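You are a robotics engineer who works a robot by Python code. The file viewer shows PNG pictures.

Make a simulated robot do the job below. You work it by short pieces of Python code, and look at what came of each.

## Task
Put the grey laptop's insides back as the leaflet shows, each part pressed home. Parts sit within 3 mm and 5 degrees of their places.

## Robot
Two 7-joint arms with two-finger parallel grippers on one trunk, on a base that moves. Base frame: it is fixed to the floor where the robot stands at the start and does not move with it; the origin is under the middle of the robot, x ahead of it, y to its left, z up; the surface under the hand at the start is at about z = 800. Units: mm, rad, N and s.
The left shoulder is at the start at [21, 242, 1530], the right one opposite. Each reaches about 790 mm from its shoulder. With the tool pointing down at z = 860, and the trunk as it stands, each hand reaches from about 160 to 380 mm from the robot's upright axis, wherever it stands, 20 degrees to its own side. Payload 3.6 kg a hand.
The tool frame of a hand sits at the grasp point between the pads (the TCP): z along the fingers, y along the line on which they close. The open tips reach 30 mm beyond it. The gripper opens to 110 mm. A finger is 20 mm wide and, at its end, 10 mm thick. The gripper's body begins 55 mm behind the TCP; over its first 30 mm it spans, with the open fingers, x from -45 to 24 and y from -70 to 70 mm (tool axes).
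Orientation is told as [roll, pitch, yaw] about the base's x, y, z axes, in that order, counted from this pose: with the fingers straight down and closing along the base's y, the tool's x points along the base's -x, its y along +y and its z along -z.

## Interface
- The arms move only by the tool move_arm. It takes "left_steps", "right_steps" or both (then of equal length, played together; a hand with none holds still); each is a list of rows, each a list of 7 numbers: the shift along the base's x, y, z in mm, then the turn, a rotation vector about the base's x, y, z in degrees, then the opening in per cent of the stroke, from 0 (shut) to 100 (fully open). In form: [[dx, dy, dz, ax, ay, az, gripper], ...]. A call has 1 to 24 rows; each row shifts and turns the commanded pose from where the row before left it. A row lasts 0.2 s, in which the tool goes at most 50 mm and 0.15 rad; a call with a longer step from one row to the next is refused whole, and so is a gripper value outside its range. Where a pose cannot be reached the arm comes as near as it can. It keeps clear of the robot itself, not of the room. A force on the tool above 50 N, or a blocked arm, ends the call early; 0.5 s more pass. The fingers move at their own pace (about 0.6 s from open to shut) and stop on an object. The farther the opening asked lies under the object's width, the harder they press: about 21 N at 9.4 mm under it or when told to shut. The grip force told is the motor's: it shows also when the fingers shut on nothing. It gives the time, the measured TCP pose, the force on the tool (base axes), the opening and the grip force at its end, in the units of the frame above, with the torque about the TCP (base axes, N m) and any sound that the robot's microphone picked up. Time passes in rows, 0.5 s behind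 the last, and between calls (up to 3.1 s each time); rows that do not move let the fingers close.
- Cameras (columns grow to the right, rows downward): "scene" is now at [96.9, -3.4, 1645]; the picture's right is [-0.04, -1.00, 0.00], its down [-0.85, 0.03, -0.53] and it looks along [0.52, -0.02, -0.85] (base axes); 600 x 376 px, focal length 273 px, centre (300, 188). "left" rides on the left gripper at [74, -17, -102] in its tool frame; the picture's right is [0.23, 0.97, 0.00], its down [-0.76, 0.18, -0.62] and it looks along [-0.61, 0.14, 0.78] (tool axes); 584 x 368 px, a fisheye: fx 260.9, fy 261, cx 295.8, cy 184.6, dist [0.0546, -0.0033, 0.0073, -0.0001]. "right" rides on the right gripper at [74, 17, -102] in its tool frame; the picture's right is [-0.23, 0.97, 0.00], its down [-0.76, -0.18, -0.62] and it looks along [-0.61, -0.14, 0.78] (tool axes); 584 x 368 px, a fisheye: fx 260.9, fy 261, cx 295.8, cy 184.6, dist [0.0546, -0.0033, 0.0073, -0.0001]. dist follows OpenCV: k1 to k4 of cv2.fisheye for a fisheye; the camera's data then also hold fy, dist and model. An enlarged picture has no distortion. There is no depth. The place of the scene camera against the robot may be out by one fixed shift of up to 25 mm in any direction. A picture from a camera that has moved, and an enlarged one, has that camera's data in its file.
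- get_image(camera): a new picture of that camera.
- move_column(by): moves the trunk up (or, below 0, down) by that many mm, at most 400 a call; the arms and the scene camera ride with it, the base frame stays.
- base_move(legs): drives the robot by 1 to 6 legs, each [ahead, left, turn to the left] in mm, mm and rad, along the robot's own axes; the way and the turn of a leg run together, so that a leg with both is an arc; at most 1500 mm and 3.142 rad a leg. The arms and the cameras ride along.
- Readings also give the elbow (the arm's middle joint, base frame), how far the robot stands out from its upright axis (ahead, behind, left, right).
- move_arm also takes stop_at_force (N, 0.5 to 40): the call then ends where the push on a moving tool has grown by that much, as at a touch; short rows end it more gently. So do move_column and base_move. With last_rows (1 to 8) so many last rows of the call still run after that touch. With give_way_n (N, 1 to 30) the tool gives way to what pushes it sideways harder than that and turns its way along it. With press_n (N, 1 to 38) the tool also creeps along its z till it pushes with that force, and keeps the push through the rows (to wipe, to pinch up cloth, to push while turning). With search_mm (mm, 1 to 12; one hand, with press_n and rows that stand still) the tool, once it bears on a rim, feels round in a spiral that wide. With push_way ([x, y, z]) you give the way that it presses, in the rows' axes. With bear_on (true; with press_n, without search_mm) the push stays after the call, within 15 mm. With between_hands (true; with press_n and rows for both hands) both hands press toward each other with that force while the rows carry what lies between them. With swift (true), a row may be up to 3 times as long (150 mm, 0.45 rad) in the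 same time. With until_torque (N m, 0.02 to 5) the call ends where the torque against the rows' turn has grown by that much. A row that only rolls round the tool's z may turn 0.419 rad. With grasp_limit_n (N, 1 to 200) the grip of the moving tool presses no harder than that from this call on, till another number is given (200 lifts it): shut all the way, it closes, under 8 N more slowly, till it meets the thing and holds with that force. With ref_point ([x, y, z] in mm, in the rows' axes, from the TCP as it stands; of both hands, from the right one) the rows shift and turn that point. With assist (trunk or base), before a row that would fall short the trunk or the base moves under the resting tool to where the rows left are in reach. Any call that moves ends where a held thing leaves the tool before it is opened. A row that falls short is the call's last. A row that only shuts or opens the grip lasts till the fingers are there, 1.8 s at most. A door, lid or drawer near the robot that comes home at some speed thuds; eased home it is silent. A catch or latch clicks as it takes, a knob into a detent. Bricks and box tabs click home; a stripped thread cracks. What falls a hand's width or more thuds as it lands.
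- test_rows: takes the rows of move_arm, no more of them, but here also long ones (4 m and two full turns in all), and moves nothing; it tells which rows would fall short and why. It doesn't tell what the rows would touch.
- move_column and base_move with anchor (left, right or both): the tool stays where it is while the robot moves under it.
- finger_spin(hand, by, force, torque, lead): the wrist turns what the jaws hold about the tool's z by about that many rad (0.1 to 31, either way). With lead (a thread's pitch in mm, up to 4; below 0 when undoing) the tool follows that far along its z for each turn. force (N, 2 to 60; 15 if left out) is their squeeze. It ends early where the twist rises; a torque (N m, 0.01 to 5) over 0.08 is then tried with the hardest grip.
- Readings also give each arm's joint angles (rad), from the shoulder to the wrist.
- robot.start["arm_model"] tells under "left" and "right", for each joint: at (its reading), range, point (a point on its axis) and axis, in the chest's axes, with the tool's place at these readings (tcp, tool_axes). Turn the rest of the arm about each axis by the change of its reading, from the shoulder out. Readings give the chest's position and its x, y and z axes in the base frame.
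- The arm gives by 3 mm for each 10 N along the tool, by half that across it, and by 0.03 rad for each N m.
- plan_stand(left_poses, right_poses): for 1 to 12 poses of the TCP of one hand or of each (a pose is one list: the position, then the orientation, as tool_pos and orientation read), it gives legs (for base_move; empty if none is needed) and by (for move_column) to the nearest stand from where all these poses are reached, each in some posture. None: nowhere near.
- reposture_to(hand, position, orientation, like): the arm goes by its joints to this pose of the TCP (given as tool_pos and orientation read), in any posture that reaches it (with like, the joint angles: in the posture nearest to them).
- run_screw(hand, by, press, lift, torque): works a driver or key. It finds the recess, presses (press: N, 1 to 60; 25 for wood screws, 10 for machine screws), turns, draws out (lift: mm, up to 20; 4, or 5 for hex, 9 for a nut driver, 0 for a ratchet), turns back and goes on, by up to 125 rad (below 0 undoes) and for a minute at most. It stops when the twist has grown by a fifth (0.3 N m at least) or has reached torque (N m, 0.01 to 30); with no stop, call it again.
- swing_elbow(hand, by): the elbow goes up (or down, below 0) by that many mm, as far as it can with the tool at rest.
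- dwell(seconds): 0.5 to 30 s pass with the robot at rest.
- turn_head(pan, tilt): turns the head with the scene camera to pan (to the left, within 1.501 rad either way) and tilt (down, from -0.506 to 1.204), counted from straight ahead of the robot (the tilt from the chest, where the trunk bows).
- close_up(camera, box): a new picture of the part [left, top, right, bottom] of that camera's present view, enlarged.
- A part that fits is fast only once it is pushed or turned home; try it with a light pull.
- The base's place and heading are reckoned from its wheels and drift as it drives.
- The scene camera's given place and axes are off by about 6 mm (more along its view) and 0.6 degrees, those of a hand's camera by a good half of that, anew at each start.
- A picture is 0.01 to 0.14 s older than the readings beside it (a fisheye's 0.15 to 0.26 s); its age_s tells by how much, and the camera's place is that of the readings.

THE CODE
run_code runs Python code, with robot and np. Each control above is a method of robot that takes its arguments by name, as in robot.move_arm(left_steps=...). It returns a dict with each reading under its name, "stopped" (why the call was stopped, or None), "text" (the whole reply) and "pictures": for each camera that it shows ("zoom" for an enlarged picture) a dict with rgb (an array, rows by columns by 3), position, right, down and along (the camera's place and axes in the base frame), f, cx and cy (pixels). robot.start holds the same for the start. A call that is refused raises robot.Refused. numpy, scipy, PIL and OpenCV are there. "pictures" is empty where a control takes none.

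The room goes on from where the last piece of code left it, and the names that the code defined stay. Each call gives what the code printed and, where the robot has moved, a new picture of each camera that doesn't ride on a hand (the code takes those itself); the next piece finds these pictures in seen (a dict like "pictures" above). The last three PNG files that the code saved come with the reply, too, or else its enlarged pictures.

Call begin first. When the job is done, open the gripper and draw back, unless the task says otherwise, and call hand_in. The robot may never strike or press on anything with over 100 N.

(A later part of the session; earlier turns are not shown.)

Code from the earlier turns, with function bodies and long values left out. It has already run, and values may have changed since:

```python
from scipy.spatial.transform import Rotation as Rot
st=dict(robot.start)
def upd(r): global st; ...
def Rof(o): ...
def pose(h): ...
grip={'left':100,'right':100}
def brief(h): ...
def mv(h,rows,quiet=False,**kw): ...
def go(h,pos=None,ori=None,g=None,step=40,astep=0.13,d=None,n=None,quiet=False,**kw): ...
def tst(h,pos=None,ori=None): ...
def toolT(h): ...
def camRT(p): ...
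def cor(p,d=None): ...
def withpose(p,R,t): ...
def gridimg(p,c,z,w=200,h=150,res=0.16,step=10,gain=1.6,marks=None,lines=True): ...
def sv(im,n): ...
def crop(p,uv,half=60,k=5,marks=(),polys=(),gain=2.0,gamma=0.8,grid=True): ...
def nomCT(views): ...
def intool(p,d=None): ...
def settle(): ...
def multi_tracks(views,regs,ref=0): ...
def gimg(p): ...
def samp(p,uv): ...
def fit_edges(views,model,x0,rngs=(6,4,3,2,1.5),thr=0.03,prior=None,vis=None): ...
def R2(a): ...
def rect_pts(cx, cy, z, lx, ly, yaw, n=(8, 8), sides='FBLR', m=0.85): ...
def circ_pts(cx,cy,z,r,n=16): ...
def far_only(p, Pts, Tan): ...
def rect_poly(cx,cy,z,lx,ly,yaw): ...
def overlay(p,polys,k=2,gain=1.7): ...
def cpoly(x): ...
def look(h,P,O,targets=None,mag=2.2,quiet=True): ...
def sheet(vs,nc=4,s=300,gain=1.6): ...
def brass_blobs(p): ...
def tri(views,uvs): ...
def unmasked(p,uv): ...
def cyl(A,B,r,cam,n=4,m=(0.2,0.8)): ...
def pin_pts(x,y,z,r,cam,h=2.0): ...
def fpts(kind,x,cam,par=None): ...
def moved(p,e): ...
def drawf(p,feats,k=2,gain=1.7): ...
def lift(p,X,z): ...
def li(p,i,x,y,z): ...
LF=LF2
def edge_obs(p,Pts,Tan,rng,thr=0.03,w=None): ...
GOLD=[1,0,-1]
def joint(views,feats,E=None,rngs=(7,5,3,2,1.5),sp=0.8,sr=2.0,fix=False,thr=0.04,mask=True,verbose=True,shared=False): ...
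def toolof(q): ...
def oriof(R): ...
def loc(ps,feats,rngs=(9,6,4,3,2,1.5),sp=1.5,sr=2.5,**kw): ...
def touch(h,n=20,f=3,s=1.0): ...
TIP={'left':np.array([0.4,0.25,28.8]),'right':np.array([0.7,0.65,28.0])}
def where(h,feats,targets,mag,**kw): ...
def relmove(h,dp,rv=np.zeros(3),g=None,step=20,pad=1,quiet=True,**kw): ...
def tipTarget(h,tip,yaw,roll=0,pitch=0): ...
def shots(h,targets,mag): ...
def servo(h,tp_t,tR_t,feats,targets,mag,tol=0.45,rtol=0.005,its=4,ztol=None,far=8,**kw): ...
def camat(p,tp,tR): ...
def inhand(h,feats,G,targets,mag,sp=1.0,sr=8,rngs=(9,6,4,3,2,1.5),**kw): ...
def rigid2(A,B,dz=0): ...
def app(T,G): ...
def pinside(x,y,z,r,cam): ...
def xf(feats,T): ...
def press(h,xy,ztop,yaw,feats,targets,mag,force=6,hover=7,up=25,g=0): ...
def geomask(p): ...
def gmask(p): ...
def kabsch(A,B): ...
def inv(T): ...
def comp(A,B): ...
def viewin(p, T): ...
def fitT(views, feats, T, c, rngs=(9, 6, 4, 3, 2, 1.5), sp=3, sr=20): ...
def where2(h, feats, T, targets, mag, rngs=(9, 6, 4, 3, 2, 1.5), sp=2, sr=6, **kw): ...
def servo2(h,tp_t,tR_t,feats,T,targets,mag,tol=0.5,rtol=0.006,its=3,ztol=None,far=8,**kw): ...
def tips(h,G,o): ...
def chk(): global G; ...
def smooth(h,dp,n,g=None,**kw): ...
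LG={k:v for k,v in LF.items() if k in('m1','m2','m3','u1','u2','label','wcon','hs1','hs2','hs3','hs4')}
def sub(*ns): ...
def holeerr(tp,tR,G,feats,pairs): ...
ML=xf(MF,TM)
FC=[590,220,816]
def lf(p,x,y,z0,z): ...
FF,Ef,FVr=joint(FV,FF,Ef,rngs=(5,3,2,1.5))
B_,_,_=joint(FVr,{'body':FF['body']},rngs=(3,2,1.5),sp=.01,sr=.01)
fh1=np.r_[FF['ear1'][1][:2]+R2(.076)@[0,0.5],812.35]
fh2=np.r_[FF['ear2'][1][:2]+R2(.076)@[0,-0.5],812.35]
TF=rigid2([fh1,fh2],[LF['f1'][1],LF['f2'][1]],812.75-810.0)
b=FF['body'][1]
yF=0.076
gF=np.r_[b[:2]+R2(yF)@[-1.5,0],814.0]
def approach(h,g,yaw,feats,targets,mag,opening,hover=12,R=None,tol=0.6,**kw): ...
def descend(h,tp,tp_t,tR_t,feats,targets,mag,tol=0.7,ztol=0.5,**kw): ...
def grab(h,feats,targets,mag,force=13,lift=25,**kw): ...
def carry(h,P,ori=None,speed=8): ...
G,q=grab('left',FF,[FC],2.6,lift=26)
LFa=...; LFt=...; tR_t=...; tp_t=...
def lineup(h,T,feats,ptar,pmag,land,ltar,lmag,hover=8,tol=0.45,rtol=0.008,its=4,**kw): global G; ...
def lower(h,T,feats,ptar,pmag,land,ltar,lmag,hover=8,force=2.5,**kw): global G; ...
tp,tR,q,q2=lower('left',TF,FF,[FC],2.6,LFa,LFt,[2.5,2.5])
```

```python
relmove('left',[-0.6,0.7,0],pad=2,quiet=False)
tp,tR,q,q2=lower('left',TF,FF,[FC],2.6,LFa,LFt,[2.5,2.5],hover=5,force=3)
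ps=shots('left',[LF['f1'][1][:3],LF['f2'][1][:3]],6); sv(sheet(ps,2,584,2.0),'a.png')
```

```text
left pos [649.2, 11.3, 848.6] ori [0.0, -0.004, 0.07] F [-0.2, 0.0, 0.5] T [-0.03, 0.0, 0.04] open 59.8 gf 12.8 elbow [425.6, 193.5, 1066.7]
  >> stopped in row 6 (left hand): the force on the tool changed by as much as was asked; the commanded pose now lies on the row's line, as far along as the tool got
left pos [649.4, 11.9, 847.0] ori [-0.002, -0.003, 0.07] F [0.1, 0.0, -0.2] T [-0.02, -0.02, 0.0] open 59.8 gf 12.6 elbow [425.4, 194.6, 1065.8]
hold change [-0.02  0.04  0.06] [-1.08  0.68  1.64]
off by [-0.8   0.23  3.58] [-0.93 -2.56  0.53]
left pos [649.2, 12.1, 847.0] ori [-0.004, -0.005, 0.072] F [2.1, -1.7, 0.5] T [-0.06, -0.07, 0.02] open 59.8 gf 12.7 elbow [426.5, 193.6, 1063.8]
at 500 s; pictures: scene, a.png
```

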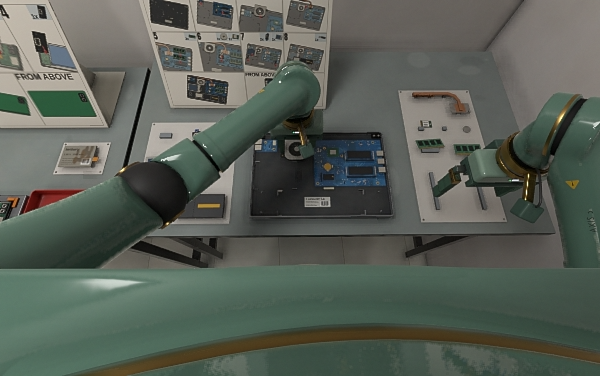

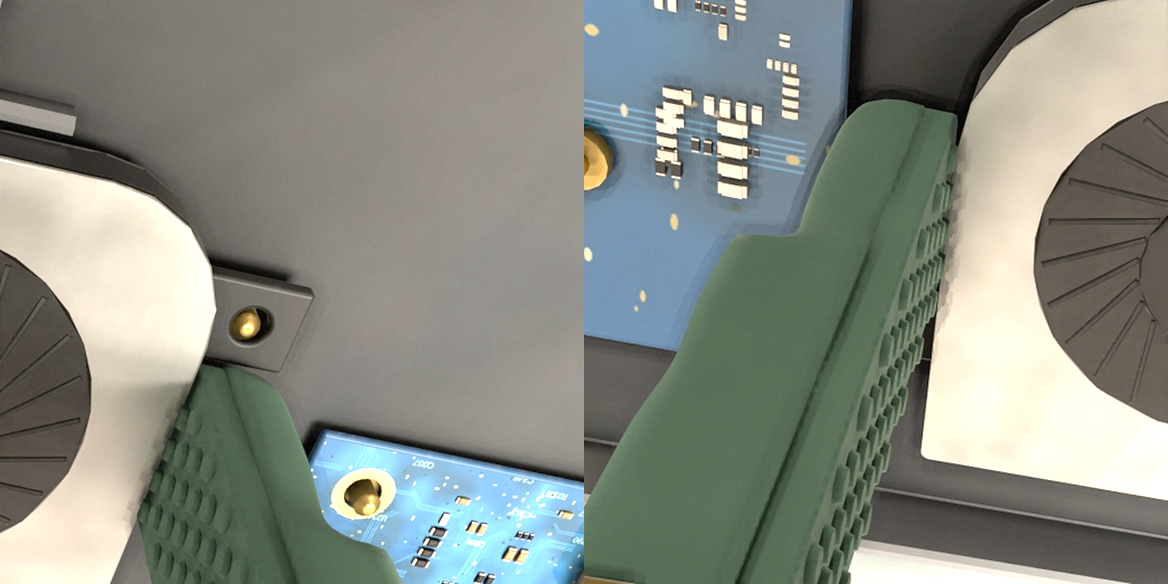

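```python
relmove('left',[0.3,-0.25,0],pad=1,quiet=False)
tp,tR,q,q2=lower('left',TF,FF,[FC],2.6,LFa,LFt,[2.5,2.5],hover=3,force=5)
sv(drawf(q2[0],{},2,1.5),'a.png')
```

```text
left pos [648.2, 10.7, 847.7] ori [0.0, -0.002, 0.07] F [0.0, -0.6, -0.2] T [0.02, 0.0, -0.01] open 59.8 gf 12.7 elbow [426.6, 194.3, 1067.4]
  >> heard: snap | stopped in row 11 (left hand): the force on the tool changed by as much as was asked; the commanded pose now lies on the row's line, as far along as the tool got
left pos [649.7, 10.2, 843.1] ori [0.003, -0.003, 0.07] F [-2.4, 0.7, 1.0] T [0.05, 0.0, 0.04] open 59.8 gf 12.2 elbow [423.7, 194.1, 1067.1]
hold change [ 0.05 -0.01 -0.13] [ 0.19 -1.04 -3.67]
off by [-0.48 -0.15  0.16] [ 1.13 -0.26  4.38]
left pos [649.8, 10.2, 843.1] ori [0.003, -0.003, 0.07] F [-0.8, 0.2, 1.4] T [0.07, -0.02, 0.01] open 59.8 gf 12.2 elbow [423.7, 194.1, 1067.1]
at 504 s; pictures: scene, a.png
```

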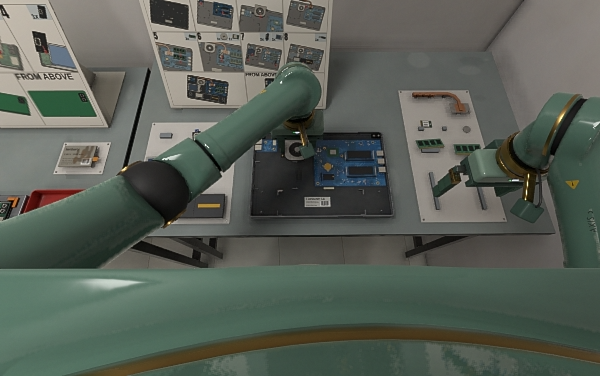

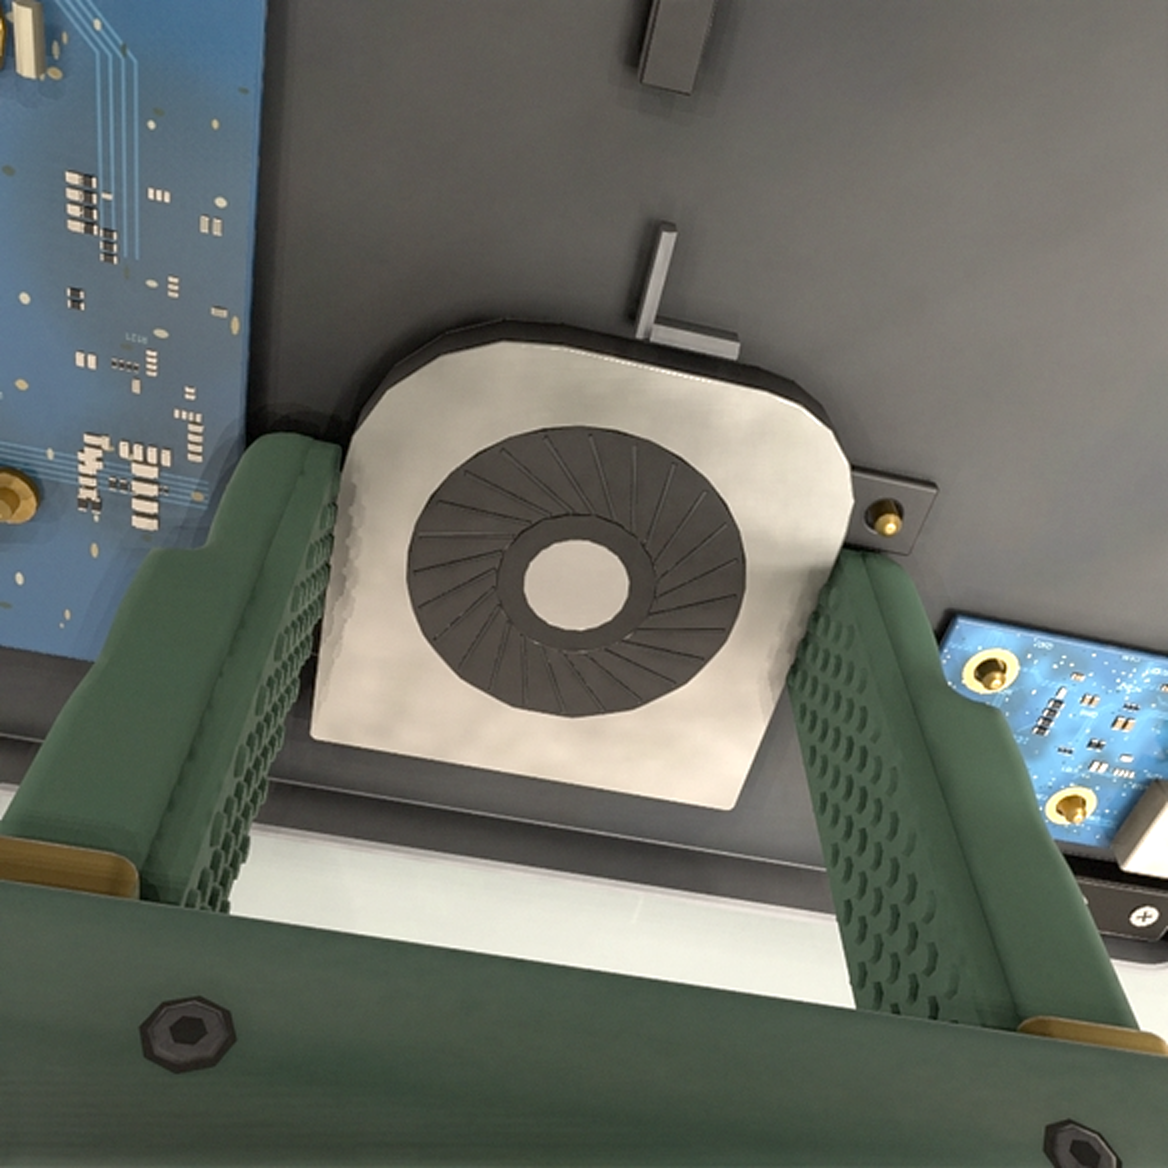

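```python
mv('left',[[0,0,0,0,0,0,64.5/1.1]]*5)
relmove('left',[0,0,18],step=3,quiet=False)
fc=TF[0]@np.r_[FF['body'][1][:3]]+TF[1]; print(fc)
mv('left',[[0,0,0,0,0,0,0]]*6,grasp_limit_n=13)
q=press('left',fc[:2],821,yF,LFa,LFt,[2.5,2.5],force=6)
relmove('left',[0,0,30],g=100); ps=shots('left',[[650,10,818]],2.5); q=loc(ps,LFa); sv(drawf(q[0],xf(FF,TF),2,1.4),'a.png')
go('left',[560,250,940],[0,0,-0.7],g=100,quiet=True)
```

```text
left pos [649.7, 9.6, 843.7] ori [0.001, -0.003, 0.07] F [-0.3, 0.0, -0.1] T [-0.03, 0.02, 0.03] open 64.6 gf 0.1 elbow [427.3, 191.6, 1067.4]
left pos [649.3, 10.5, 863.2] ori [0.003, -0.003, 0.07] F [-0.4, 0.2, 0.1] T [0.0, -0.01, -0.03] open 64.6 gf 0.0 elbow [426.9, 195.5, 1066.0]
[650.51  11.04 820.55]
left pos [649.4, 10.4, 862.7] ori [0.002, 0.0, 0.07] F [0.4, -0.6, -0.1] T [-0.03, -0.02, -0.01] open 0.0 gf 6.2 elbow [426.8, 193.9, 1070.5]
   fit: hs1:12/12 hs2:12/12 sFRx:20/20 sFRy:20/20 Uh1:12/12 Uh2:12/12 Ucon:14/14 sBRx:4/9 h1:12/12 wpad:23/24 die:12/12 coin:12/12 so1:12/12 E [-1.2  -0.    0.37 -0.89  1.57  0.72] sd [0.07 0.05 0.05 0.85 1.42 0.34]
   err [ 0.1  -0.32  0.17] [-0.9 -1.2  6.5]
  >> stopped in row 16 (left hand): the force on the tool changed by as much as was asked; the commanded pose now lies on the row's line, as far along as the tool got
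left pos [652.0, 10.5, 847.5] ori [0.002, 0.0, 0.07] F [-1.0, 0.7, 2.3] T [0.0, 0.01, 0.0] open 0.0 gf 6.2 elbow [429.0, 194.1, 1070.3]
tip [650.14  10.98 820.22]
left pos [652.1, 10.4, 847.4] ori [0.003, 0.0, 0.07] F [-2.5, 0.5, 6.1] T [0.01, 0.04, -0.03] open 0.0 gf 5.8 elbow [429.0, 194.1, 1070.3]
tip after [650.17  10.96 820.17]
   fit: sFRx:10/10 sFRy:10/10 wpad:10/11 die:12/12 coin:12/12 so1:12/12 Uh1:12/12 Uh2:12/12 Ucon:14/14 E [-1.75 -0.16  1.45  0.93  0.69 -0.42] sd [0.19 0.16 0.1  1.48 2.18 0.61]
at 527 s; pictures: scene, a.png
```

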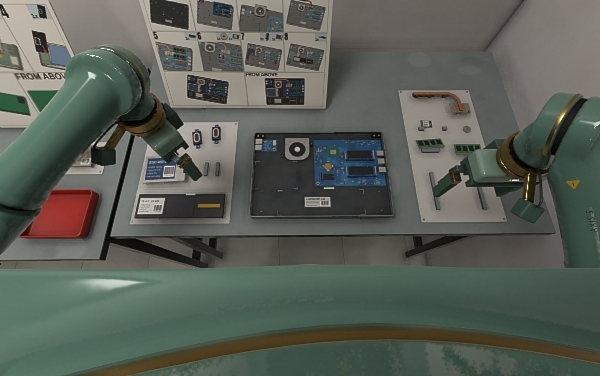

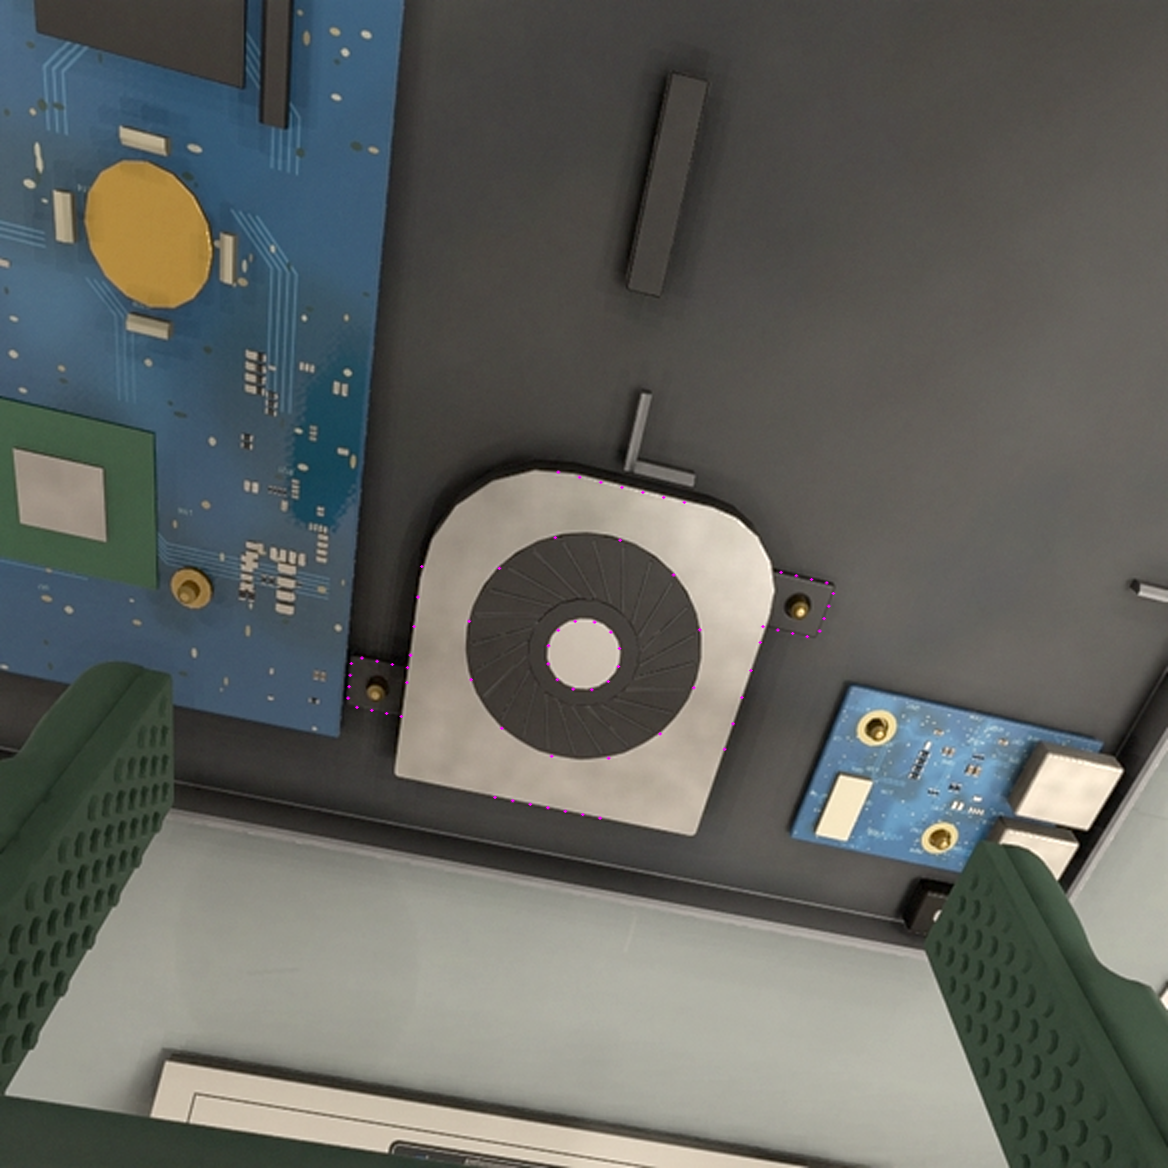

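```python
LG.update({'F'+k:v for k,v in xf(FF,TF).items() if k in('disc','hub')})
W=(np.eye(3),np.zeros(3))
def pose(h):
    p=np.array(st[h+'_tool_pos'],float); o=np.array(st[h+'_orientation'],float); return W[0]@p+W[1],oriof(W[0]@Rof(o))
def rec(h,pic,r=None):
    q=dict(pic); q['position']=W[0]@np.array(q['position'],float)+W[1]
    for k in ('right','down','along'): q[k]=W[0]@np.array(q[k],float)
    q['hand']=h; q['tp'],q['tR']=toolT(h); q['open']=st.get(h+'_opening'); return q
go('right',[520,-380,950],quiet=True)
r=upd(robot.base_move(legs=[[0,0,0.45]])); print(r['text'])
robot.turn_head(pan=-0.5,tilt=1.05)
for q_ in ([840,-370,845,0,0,1.64],[805,-420,845,0,0,0.07],[805,-420,845,0,0,1.64],[742,-432,835,0,0,0.07],[690,-50,850,0,0,1.64],[650,-80,850,0,0,0.07],[580,-68,848,0,0,1.64],[608,-68,848,0,0,0.86]): print(q_,tst('right',q_[:3],q_[3:]))
```

```text
time_s: 529.2
left_tool_pos: [399.8, 374.9, 942.0]
left_orientation: [0.001, 0.004, -0.245]
left_wrist_force: [0.1, 0.9, -0.6]
left_ft_torque: [0.0, 0.0, 0.03]
left_opening: 109.8
left_grasp_force: 0.2
left_joint angles: [0.401, 0.712, -0.578, 1.983, 1.627, -2.276, 0.785]
left_elbow: [115.8, 412.2, 1085.2]
right_tool_pos: [636.4, -209.2, 951.0]
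right_orientation: [-0.008, 0.002, 0.521]
right_wrist_force: [0.5, 0.0, 0.4]
right_ft_torque: [0.01, -0.02, -0.01]
right_opening: 109.8
right_grasp_force: 0.1
right_joint angles: [-0.11, 0.529, 0.15, 2.196, 2.601, 2.693, 2.203]
right_elbow: [420.8, -374.1, 1040.6]
trunk travel left (down, up): [-423.0, 340.0]
robot x, y, heading: [204.6, -39.8, 0.521]
stands out: [431.0, 323.0, 511.0, 472.0]
chest position: [221.9, -27.2, 1310.7]
chest axes: [[0.8688, 0.4915, -0.0601], [-0.4924, 0.8704, 0.0002], [0.0524, 0.0294, 0.9982]]
head pan, tilt: [-0.002, 1.199]
[840, -370, 845, 0, 0, 1.64] every row is in reach
[805, -420, 845, 0, 0, 0.07] every row is in reach
[805, -420, 845, 0, 0, 1.64] every row is in reach
[742, -432, 835, 0, 0, 0.07] every row is in reach
[690, -50, 850, 0, 0, 1.64] every row is in reach
[650, -80, 850, 0, 0, 0.07] every row is in reach
[580, -68, 848, 0, 0, 1.64] every row is in reach
[608, -68, 848, 0, 0, 0.86] every row is in reach
at 531 s; pictures: scene
```

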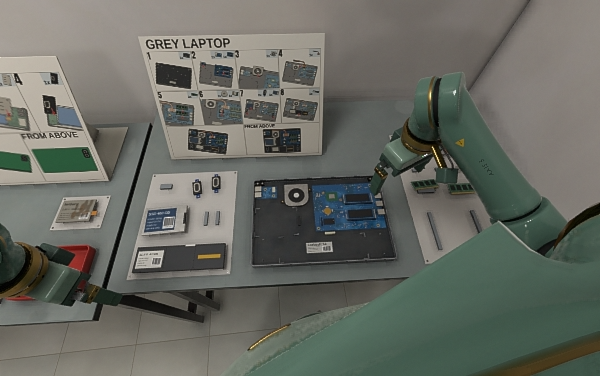

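```python
def reloc(h,poses_,feats,mag=2.2,rngs=(22,15,10,6,4,3,2,1.5)):
    global W
    A=[];B=[];ys=[]
    for Pp,Oo in poses_:
        v=look(h,Pp,Oo,[[Pp[0]-5,Pp[1],815]],mag=mag)
        if not v: continue
        q=loc(v,feats,rngs=rngs,sp=5,sr=[3,3,15])[0]; t1,R1=toolof(cor(v[0])); t2,R2_=toolof(q)
        A.append(t1);B.append(t2);ys.append(Rot.from_matrix(R2_@R1.T).as_rotvec()[2])
    A,B=np.array(A),np.array(B); R=Rot.from_euler('z',np.mean(ys)).as_matrix(); t=B.mean(0)-R@A.mean(0); print(B-A,np.array(ys)*1000)
    W=comp((R,t),W); return q
LR=sub('h1','h2','h3','pad1','pad2','wpad','die','coin','so1','so2','hs3','hs4','wcon','label','Fdisc','Fhub')
q=reloc('right',[([620,-120,910],[0,0,0.3]),([620,-90,890],[0,0,0.9]),([620,-100,900],[0,0,1.65])],LR)
sv(drawf(q,LR,2,1.6),'a.png')
```

```text
fit: label:12/12 wcon:18/18 hs3:12/12 h1:12/12 h2:12/12 h3:12/12 pad1:24/24 pad2:24/24 wpad:24/24 die:12/12 coin:12/12 so1:12/12 so2:12/12 E [ 1.27  1.88 -0.55 -0.38 -1.09  2.9 ] sd [0.15 0.19 0.1  1.78 1.55 0.53]
   fit: label:16/16 wcon:18/18 h1:12/12 h3:5/5 pad1:24/24 pad2:22/23 wpad:24/24 die:12/12 coin:12/12 so1:12/12 so2:12/12 Fdisc:8/9 Fhub:10/12 E [ 1.37  0.84  0.02  1.14 -1.41  4.34] sd [0.12 0.12 0.09 1.37 1.45 0.51]
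   fit: wcon:18/18 h1:12/12 h2:6/6 h3:12/12 pad1:24/24 pad2:20/21 wpad:22/22 die:12/12 coin:12/12 so1:12/12 so2:12/12 Fdisc:9/9 Fhub:10/12 E [ 0.93  1.61 -0.14  3.64 -0.97  4.52] sd [0.16 0.13 0.1  1.37 1.7  0.51]
[[ 1.27  1.88 -0.55]
 [ 1.37  0.83  0.02]
 [ 0.93  1.62 -0.13]] [2.9  4.34 4.52]
at 536 s; pictures: scene, a.png
```

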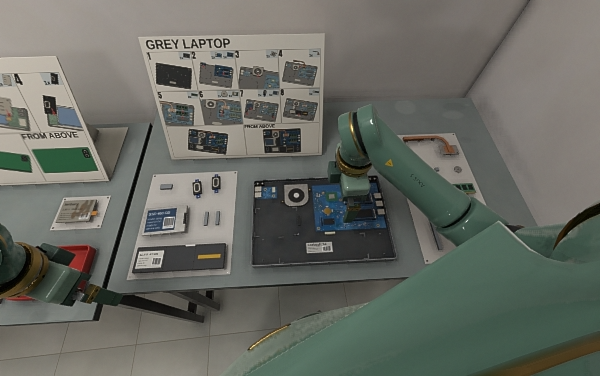

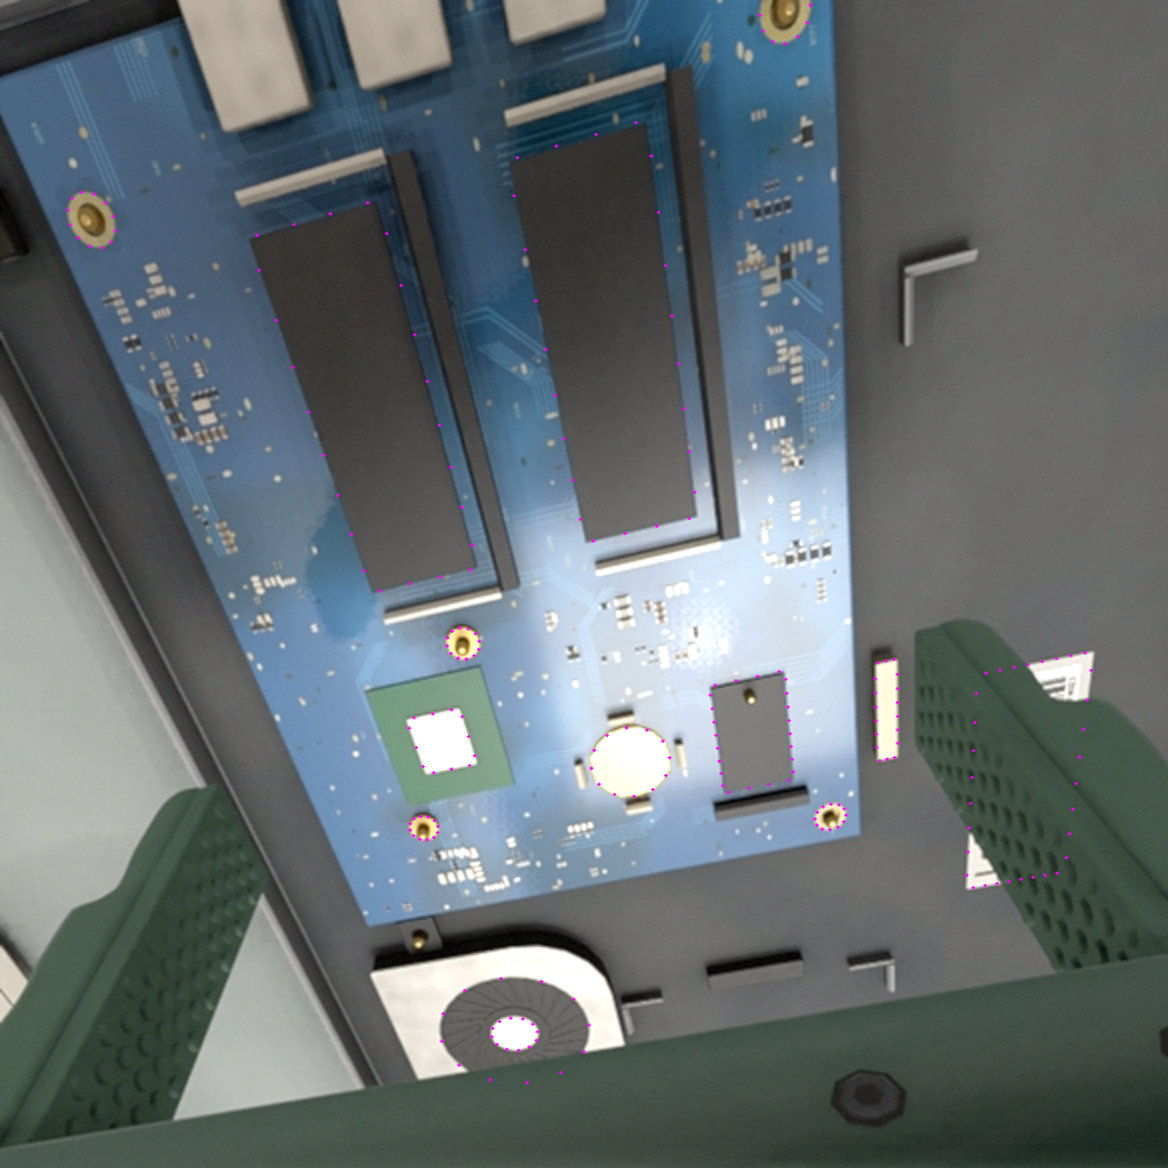

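```python
go('right',[720,-300,920],[0,0,1.2],quiet=True)
HC=[820,-370,812]; hpV=[]
for Pp,Oo in [([820,-370,900],[0,0,1.65]),([820,-330,885],[0,0,1.65]),([805,-410,880],[0,0,1.65]),([820,-380,895],[0,0,0.8]),([825,-370,895],[0,0,0.07]),([850,-400,895],[0,0,0.07]),([790,-370,860],[0,0,0.07])]:
    hpV+=look('right',Pp,Oo,[[820,min(Pp[1],-350),812]],mag=2.4); print(st['right_elbow'])
sv(sheet(hpV,4,380,1.3),'a.png')
sv(gridimg(cor(hpV[5]),HC,815,190,110,0.14,step=10,gain=1.4),'b.png')
sv(drawf(hpV[6],{},2,1.5),'c.png')
```

```text
[534.4, -308.3, 1060.6]
[534.6, -282.8, 1057.5]
[531.2, -311.3, 1063.2]
[551.5, -263.0, 1068.9]
[564.6, -235.4, 1080.0]
[593.0, -265.6, 1106.1]
[539.0, -231.2, 1056.4]
at 551 s; pictures: scene, a.png, b.png, c.png
```

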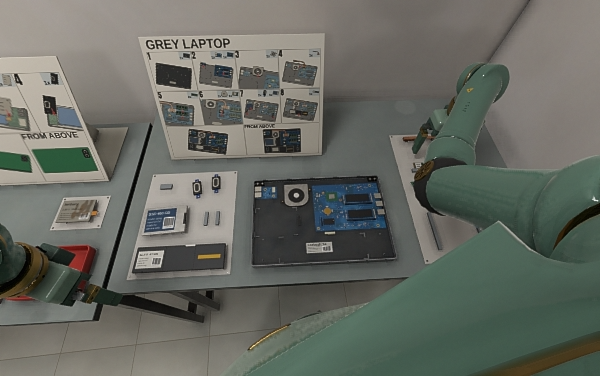

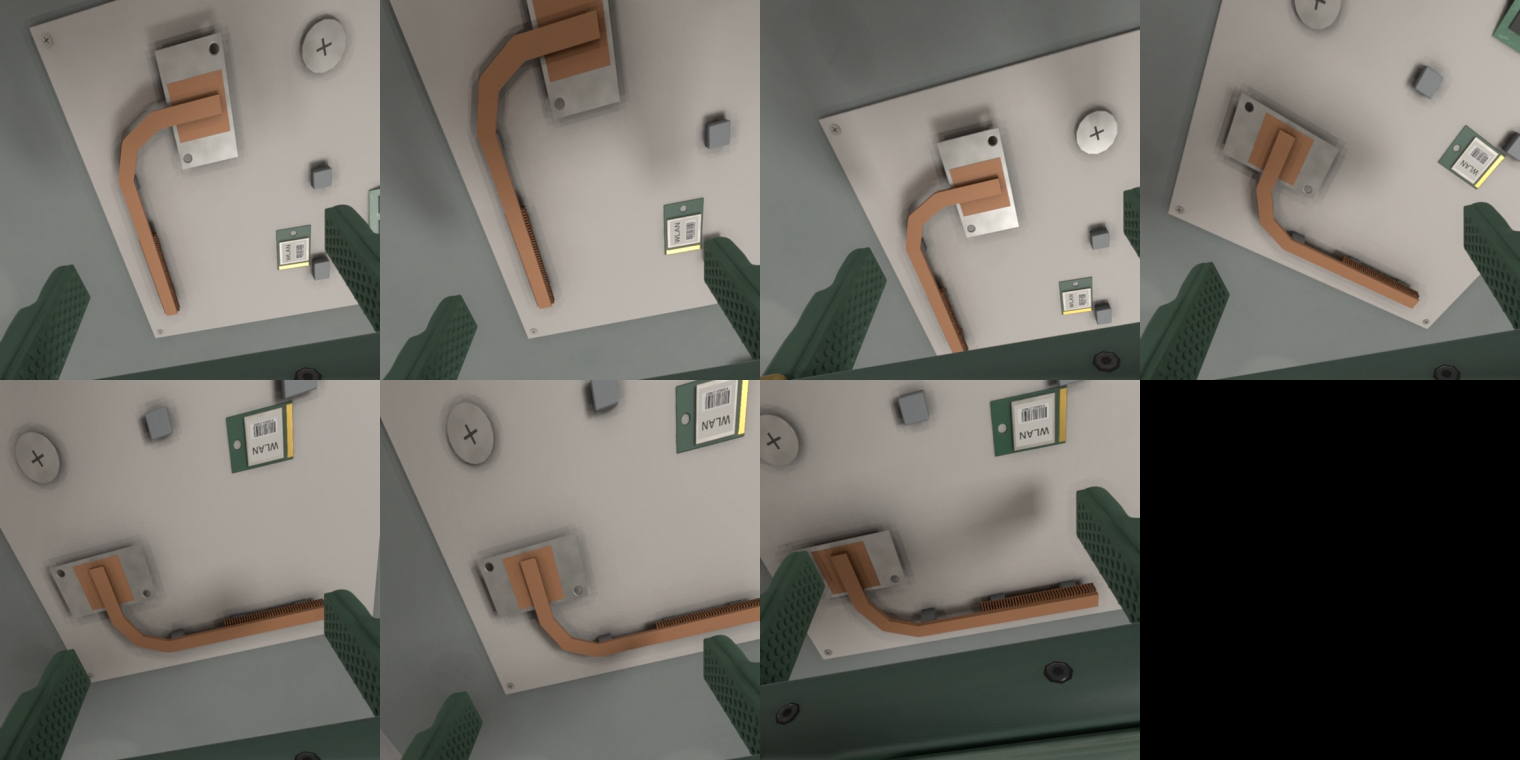

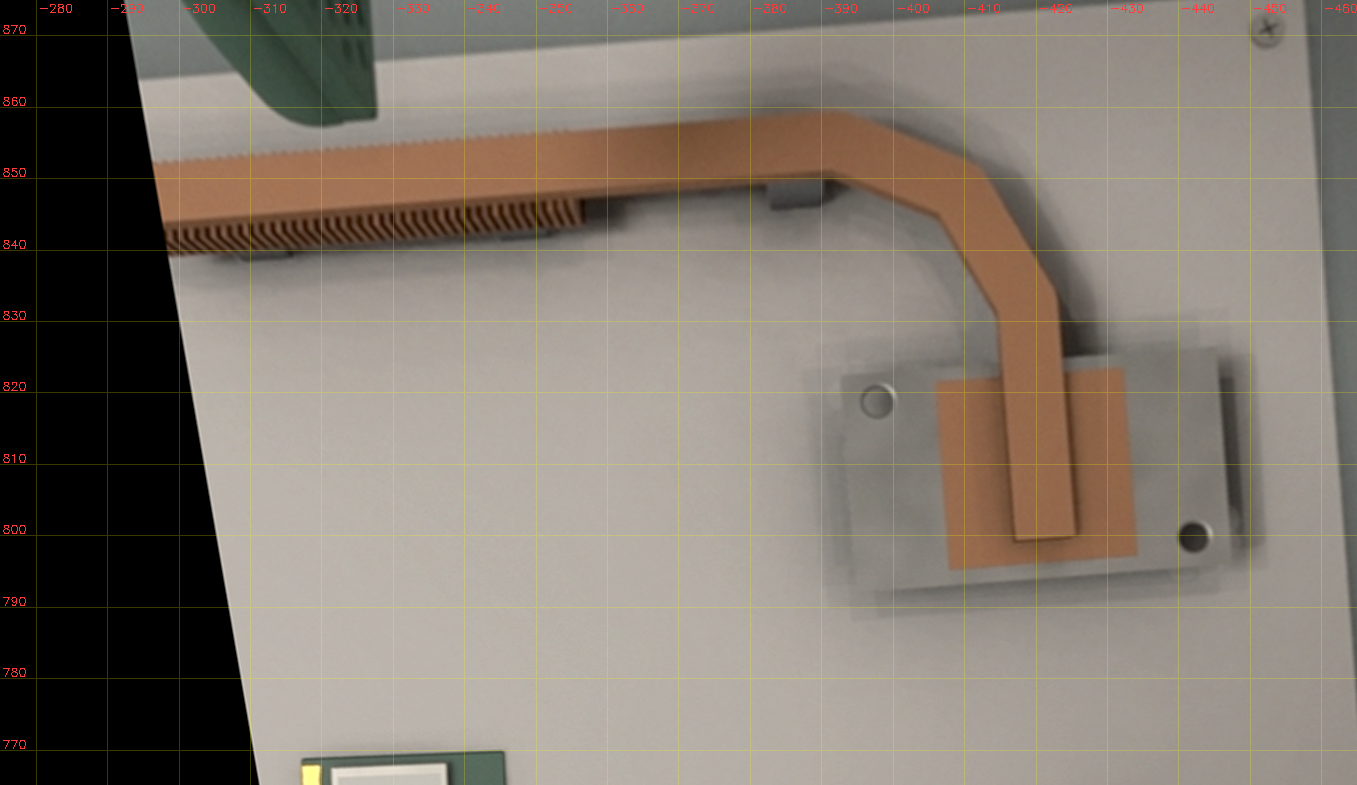

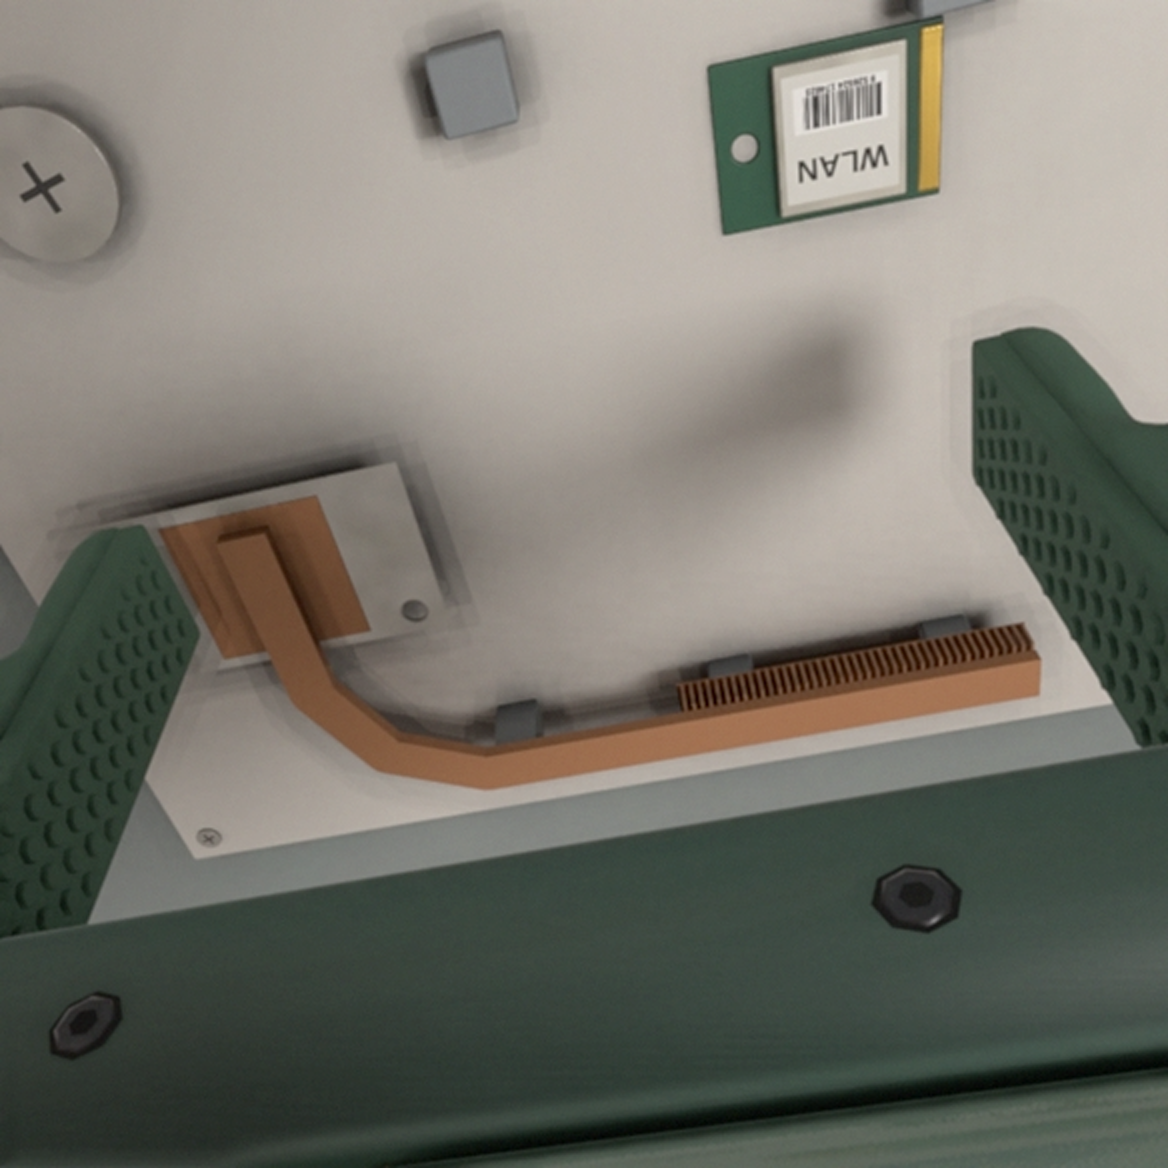

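```python
HV=[cor(p) for p in hpV]
HF=dict(cu=['r',[809,-420,815,26,26,0.08],[3,3,4,.3,.3,.01],dict(n=(6,6),sides='BLR',m=0.8),GOLD],
        pipe=['r',[851,-335,818,8,80,0.08],[3,3,4,.5,.01,.01],dict(n=(2,10),sides='FB',m=1),GOLD])
HF['pipe'][1][:3]=lf(HV[5],851,-335,815,818)
HF,Eh,HVr=joint(HV[:6],HF,rngs=(12,8,5,3,2))
c=HF['cu'][1]
for i,z in enumerate((c[2],c[2]+3)):
    sv(np.vstack([np.hstack([gridimg(HVr[i],[815,-418],z,70,55,0.15,step=5,gain=1.5) for i in ii]) for ii in ((0,2,3),(1,4,5))]),'ab'[i]+'.png')
```

```text
cu [808.983, -419.245, 815.949, 26.0, 25.947, 0.077] 6 inl 1.00 med 0.07
pipe [847.221, -336.008, 819.417, 10.703, 80.0, 0.078] 6 inl 0.73 med 0.21
at 551 s; pictures: a.png, b.png
```

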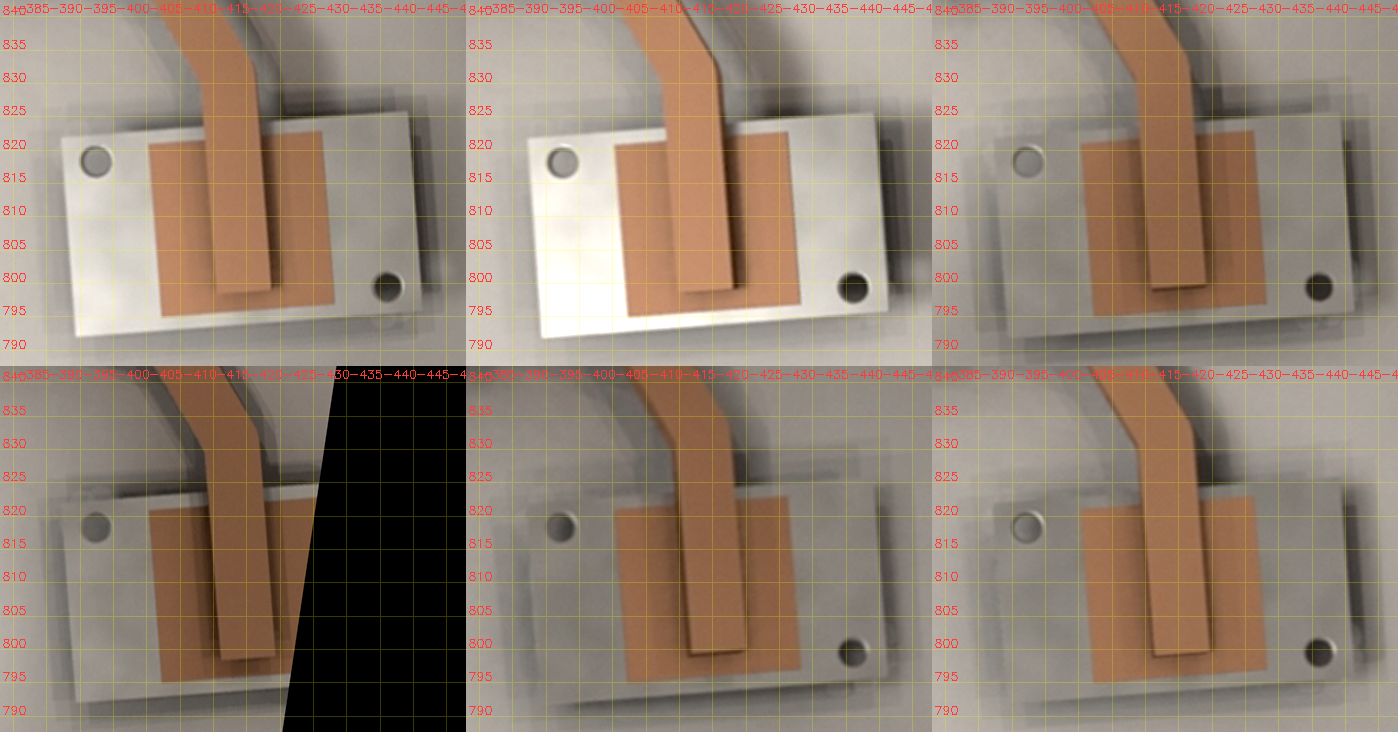

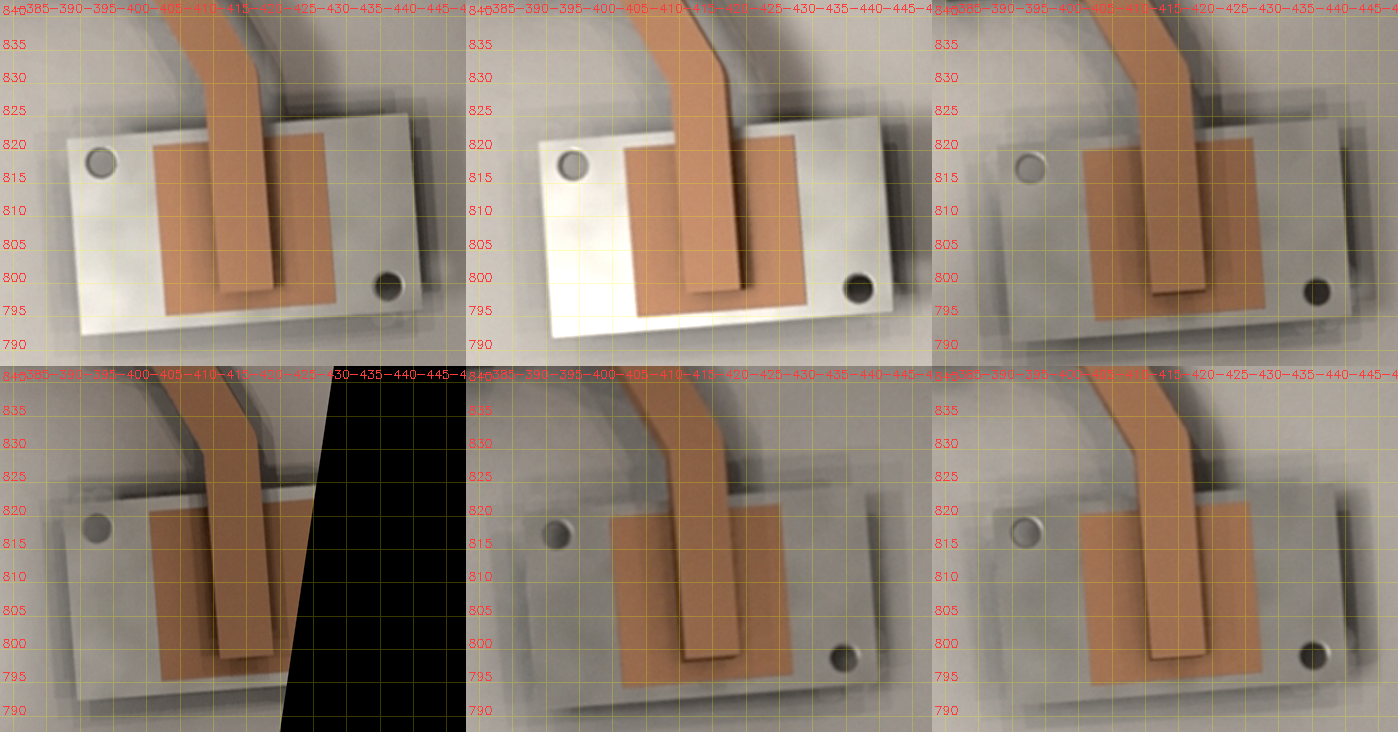

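```python
c=HF['cu'][1]; yH=c[5]
def hp(a,b,z): return np.r_[c[:2]+R2(yH)@[a,b],z]
HF['hA']=['c',np.r_[hp(11,21,815.9),2.25],[1,1,.3,.1],None,None]; HF['hB']=['c',np.r_[hp(-11,-21,815.9),2.25],[1,1,.3,.1],None,None]
HF['hA'][1][:2]=[818.3,-397.4]; HF['hB'][1][:2]=[799.5,-441.1]
HF['plate']=['r',np.r_[hp(0,0,815.9),30,52,yH],[1,1,.3,.3,.3,.003],dict(n=(5,8),sides='BLR',m=0.85),None]
HF['pipe']=['r',np.r_[hp(46,80,818.9),8,80,yH],[1.5,.01,.3,.01,.01,.005],dict(n=(2,12),sides='F',m=1),GOLD]
HF,Eh,HVr=joint(HV[:6],HF,Eh,rngs=(4,3,2,1.5))
c=HF['cu'][1]; yH=c[5]
TH=rigid2([HF['hA'][1],HF['hB'][1]],[ML['so1'][1],ML['so2'][1]],ML['so1'][1][2]-814.75)
print(TH[0]@c[:3]+TH[1],ML['die'][1])
TH=(np.eye(3),np.r_[ML['die'][1][:2]-c[:2],ML['so1'][1][2]-814.75]); Rr_=Rot.from_euler('z',ML['die'][1][5]-(yH+HF['pipe'][1][5])/2).as_matrix(); TH=(Rr_,np.r_[ML['die'][1][:2],TH[1][2]]-Rr_@np.r_[c[:2],0])
print([(TH[0]@HF[a][1][:3]+TH[1]-ML[b][1][:3]).round(2) for a,b in (('hA','so1'),('hB','so2'))])
gH=hp(0,19.3,812.5); HT=[hp(10,10,816)]
(tp,tR,q),tp_t,tR_t=approach('right',gH,yH+np.pi/2,HF,HT,2.6,34.5,hover=11)
sv(drawf(q[0],HF,2,1.5),'a.png')
```

```text
cu [808.966, -419.231, 816.342, 26.0, 25.913, 0.078] 6 inl 1.00 med 0.10
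pipe [849.062, -335.924, 818.732, 8.0, 80.0, 0.074] 6 inl 0.93 med 0.16
hA [818.213, -397.248, 815.911, 2.269] 6 inl 0.94 med 0.17
hB [799.401, -441.045, 816.022, 1.997] 5 inl 1.00 med 0.22
plate [808.788, -419.259, 815.928, 30.009, 52.274, 0.077] 6 inl 1.00 med 0.13
   rigid turn 0.0005 resid [0.09 0.09]
[649.77 -79.39 819.1 ] [649.59 -79.32 817.54  12.2   14.19   0.08]
[array([-0.17,  0.15,  1.16]), array([-0.19, -0.03,  1.22])]
every row is in reach
   fit: cu:18/18 hA:12/12 hB:7/12 plate:18/18 E [-0.06 -0.54  0.33 -0.24 -0.21  0.47] sd [0.1  0.1  0.25 2.46 2.44 1.61]
   err [ 0.65 -1.09 -1.47] [-1.7 -4.9  4.3]
   err [ 0.64 -0.11 -0.07] [-1.2  2.8 -4.1]
   err [ 0.36 -0.25  0.38] [-1.2  2.8 -4.2]
at 558 s; pictures: scene, a.png
```

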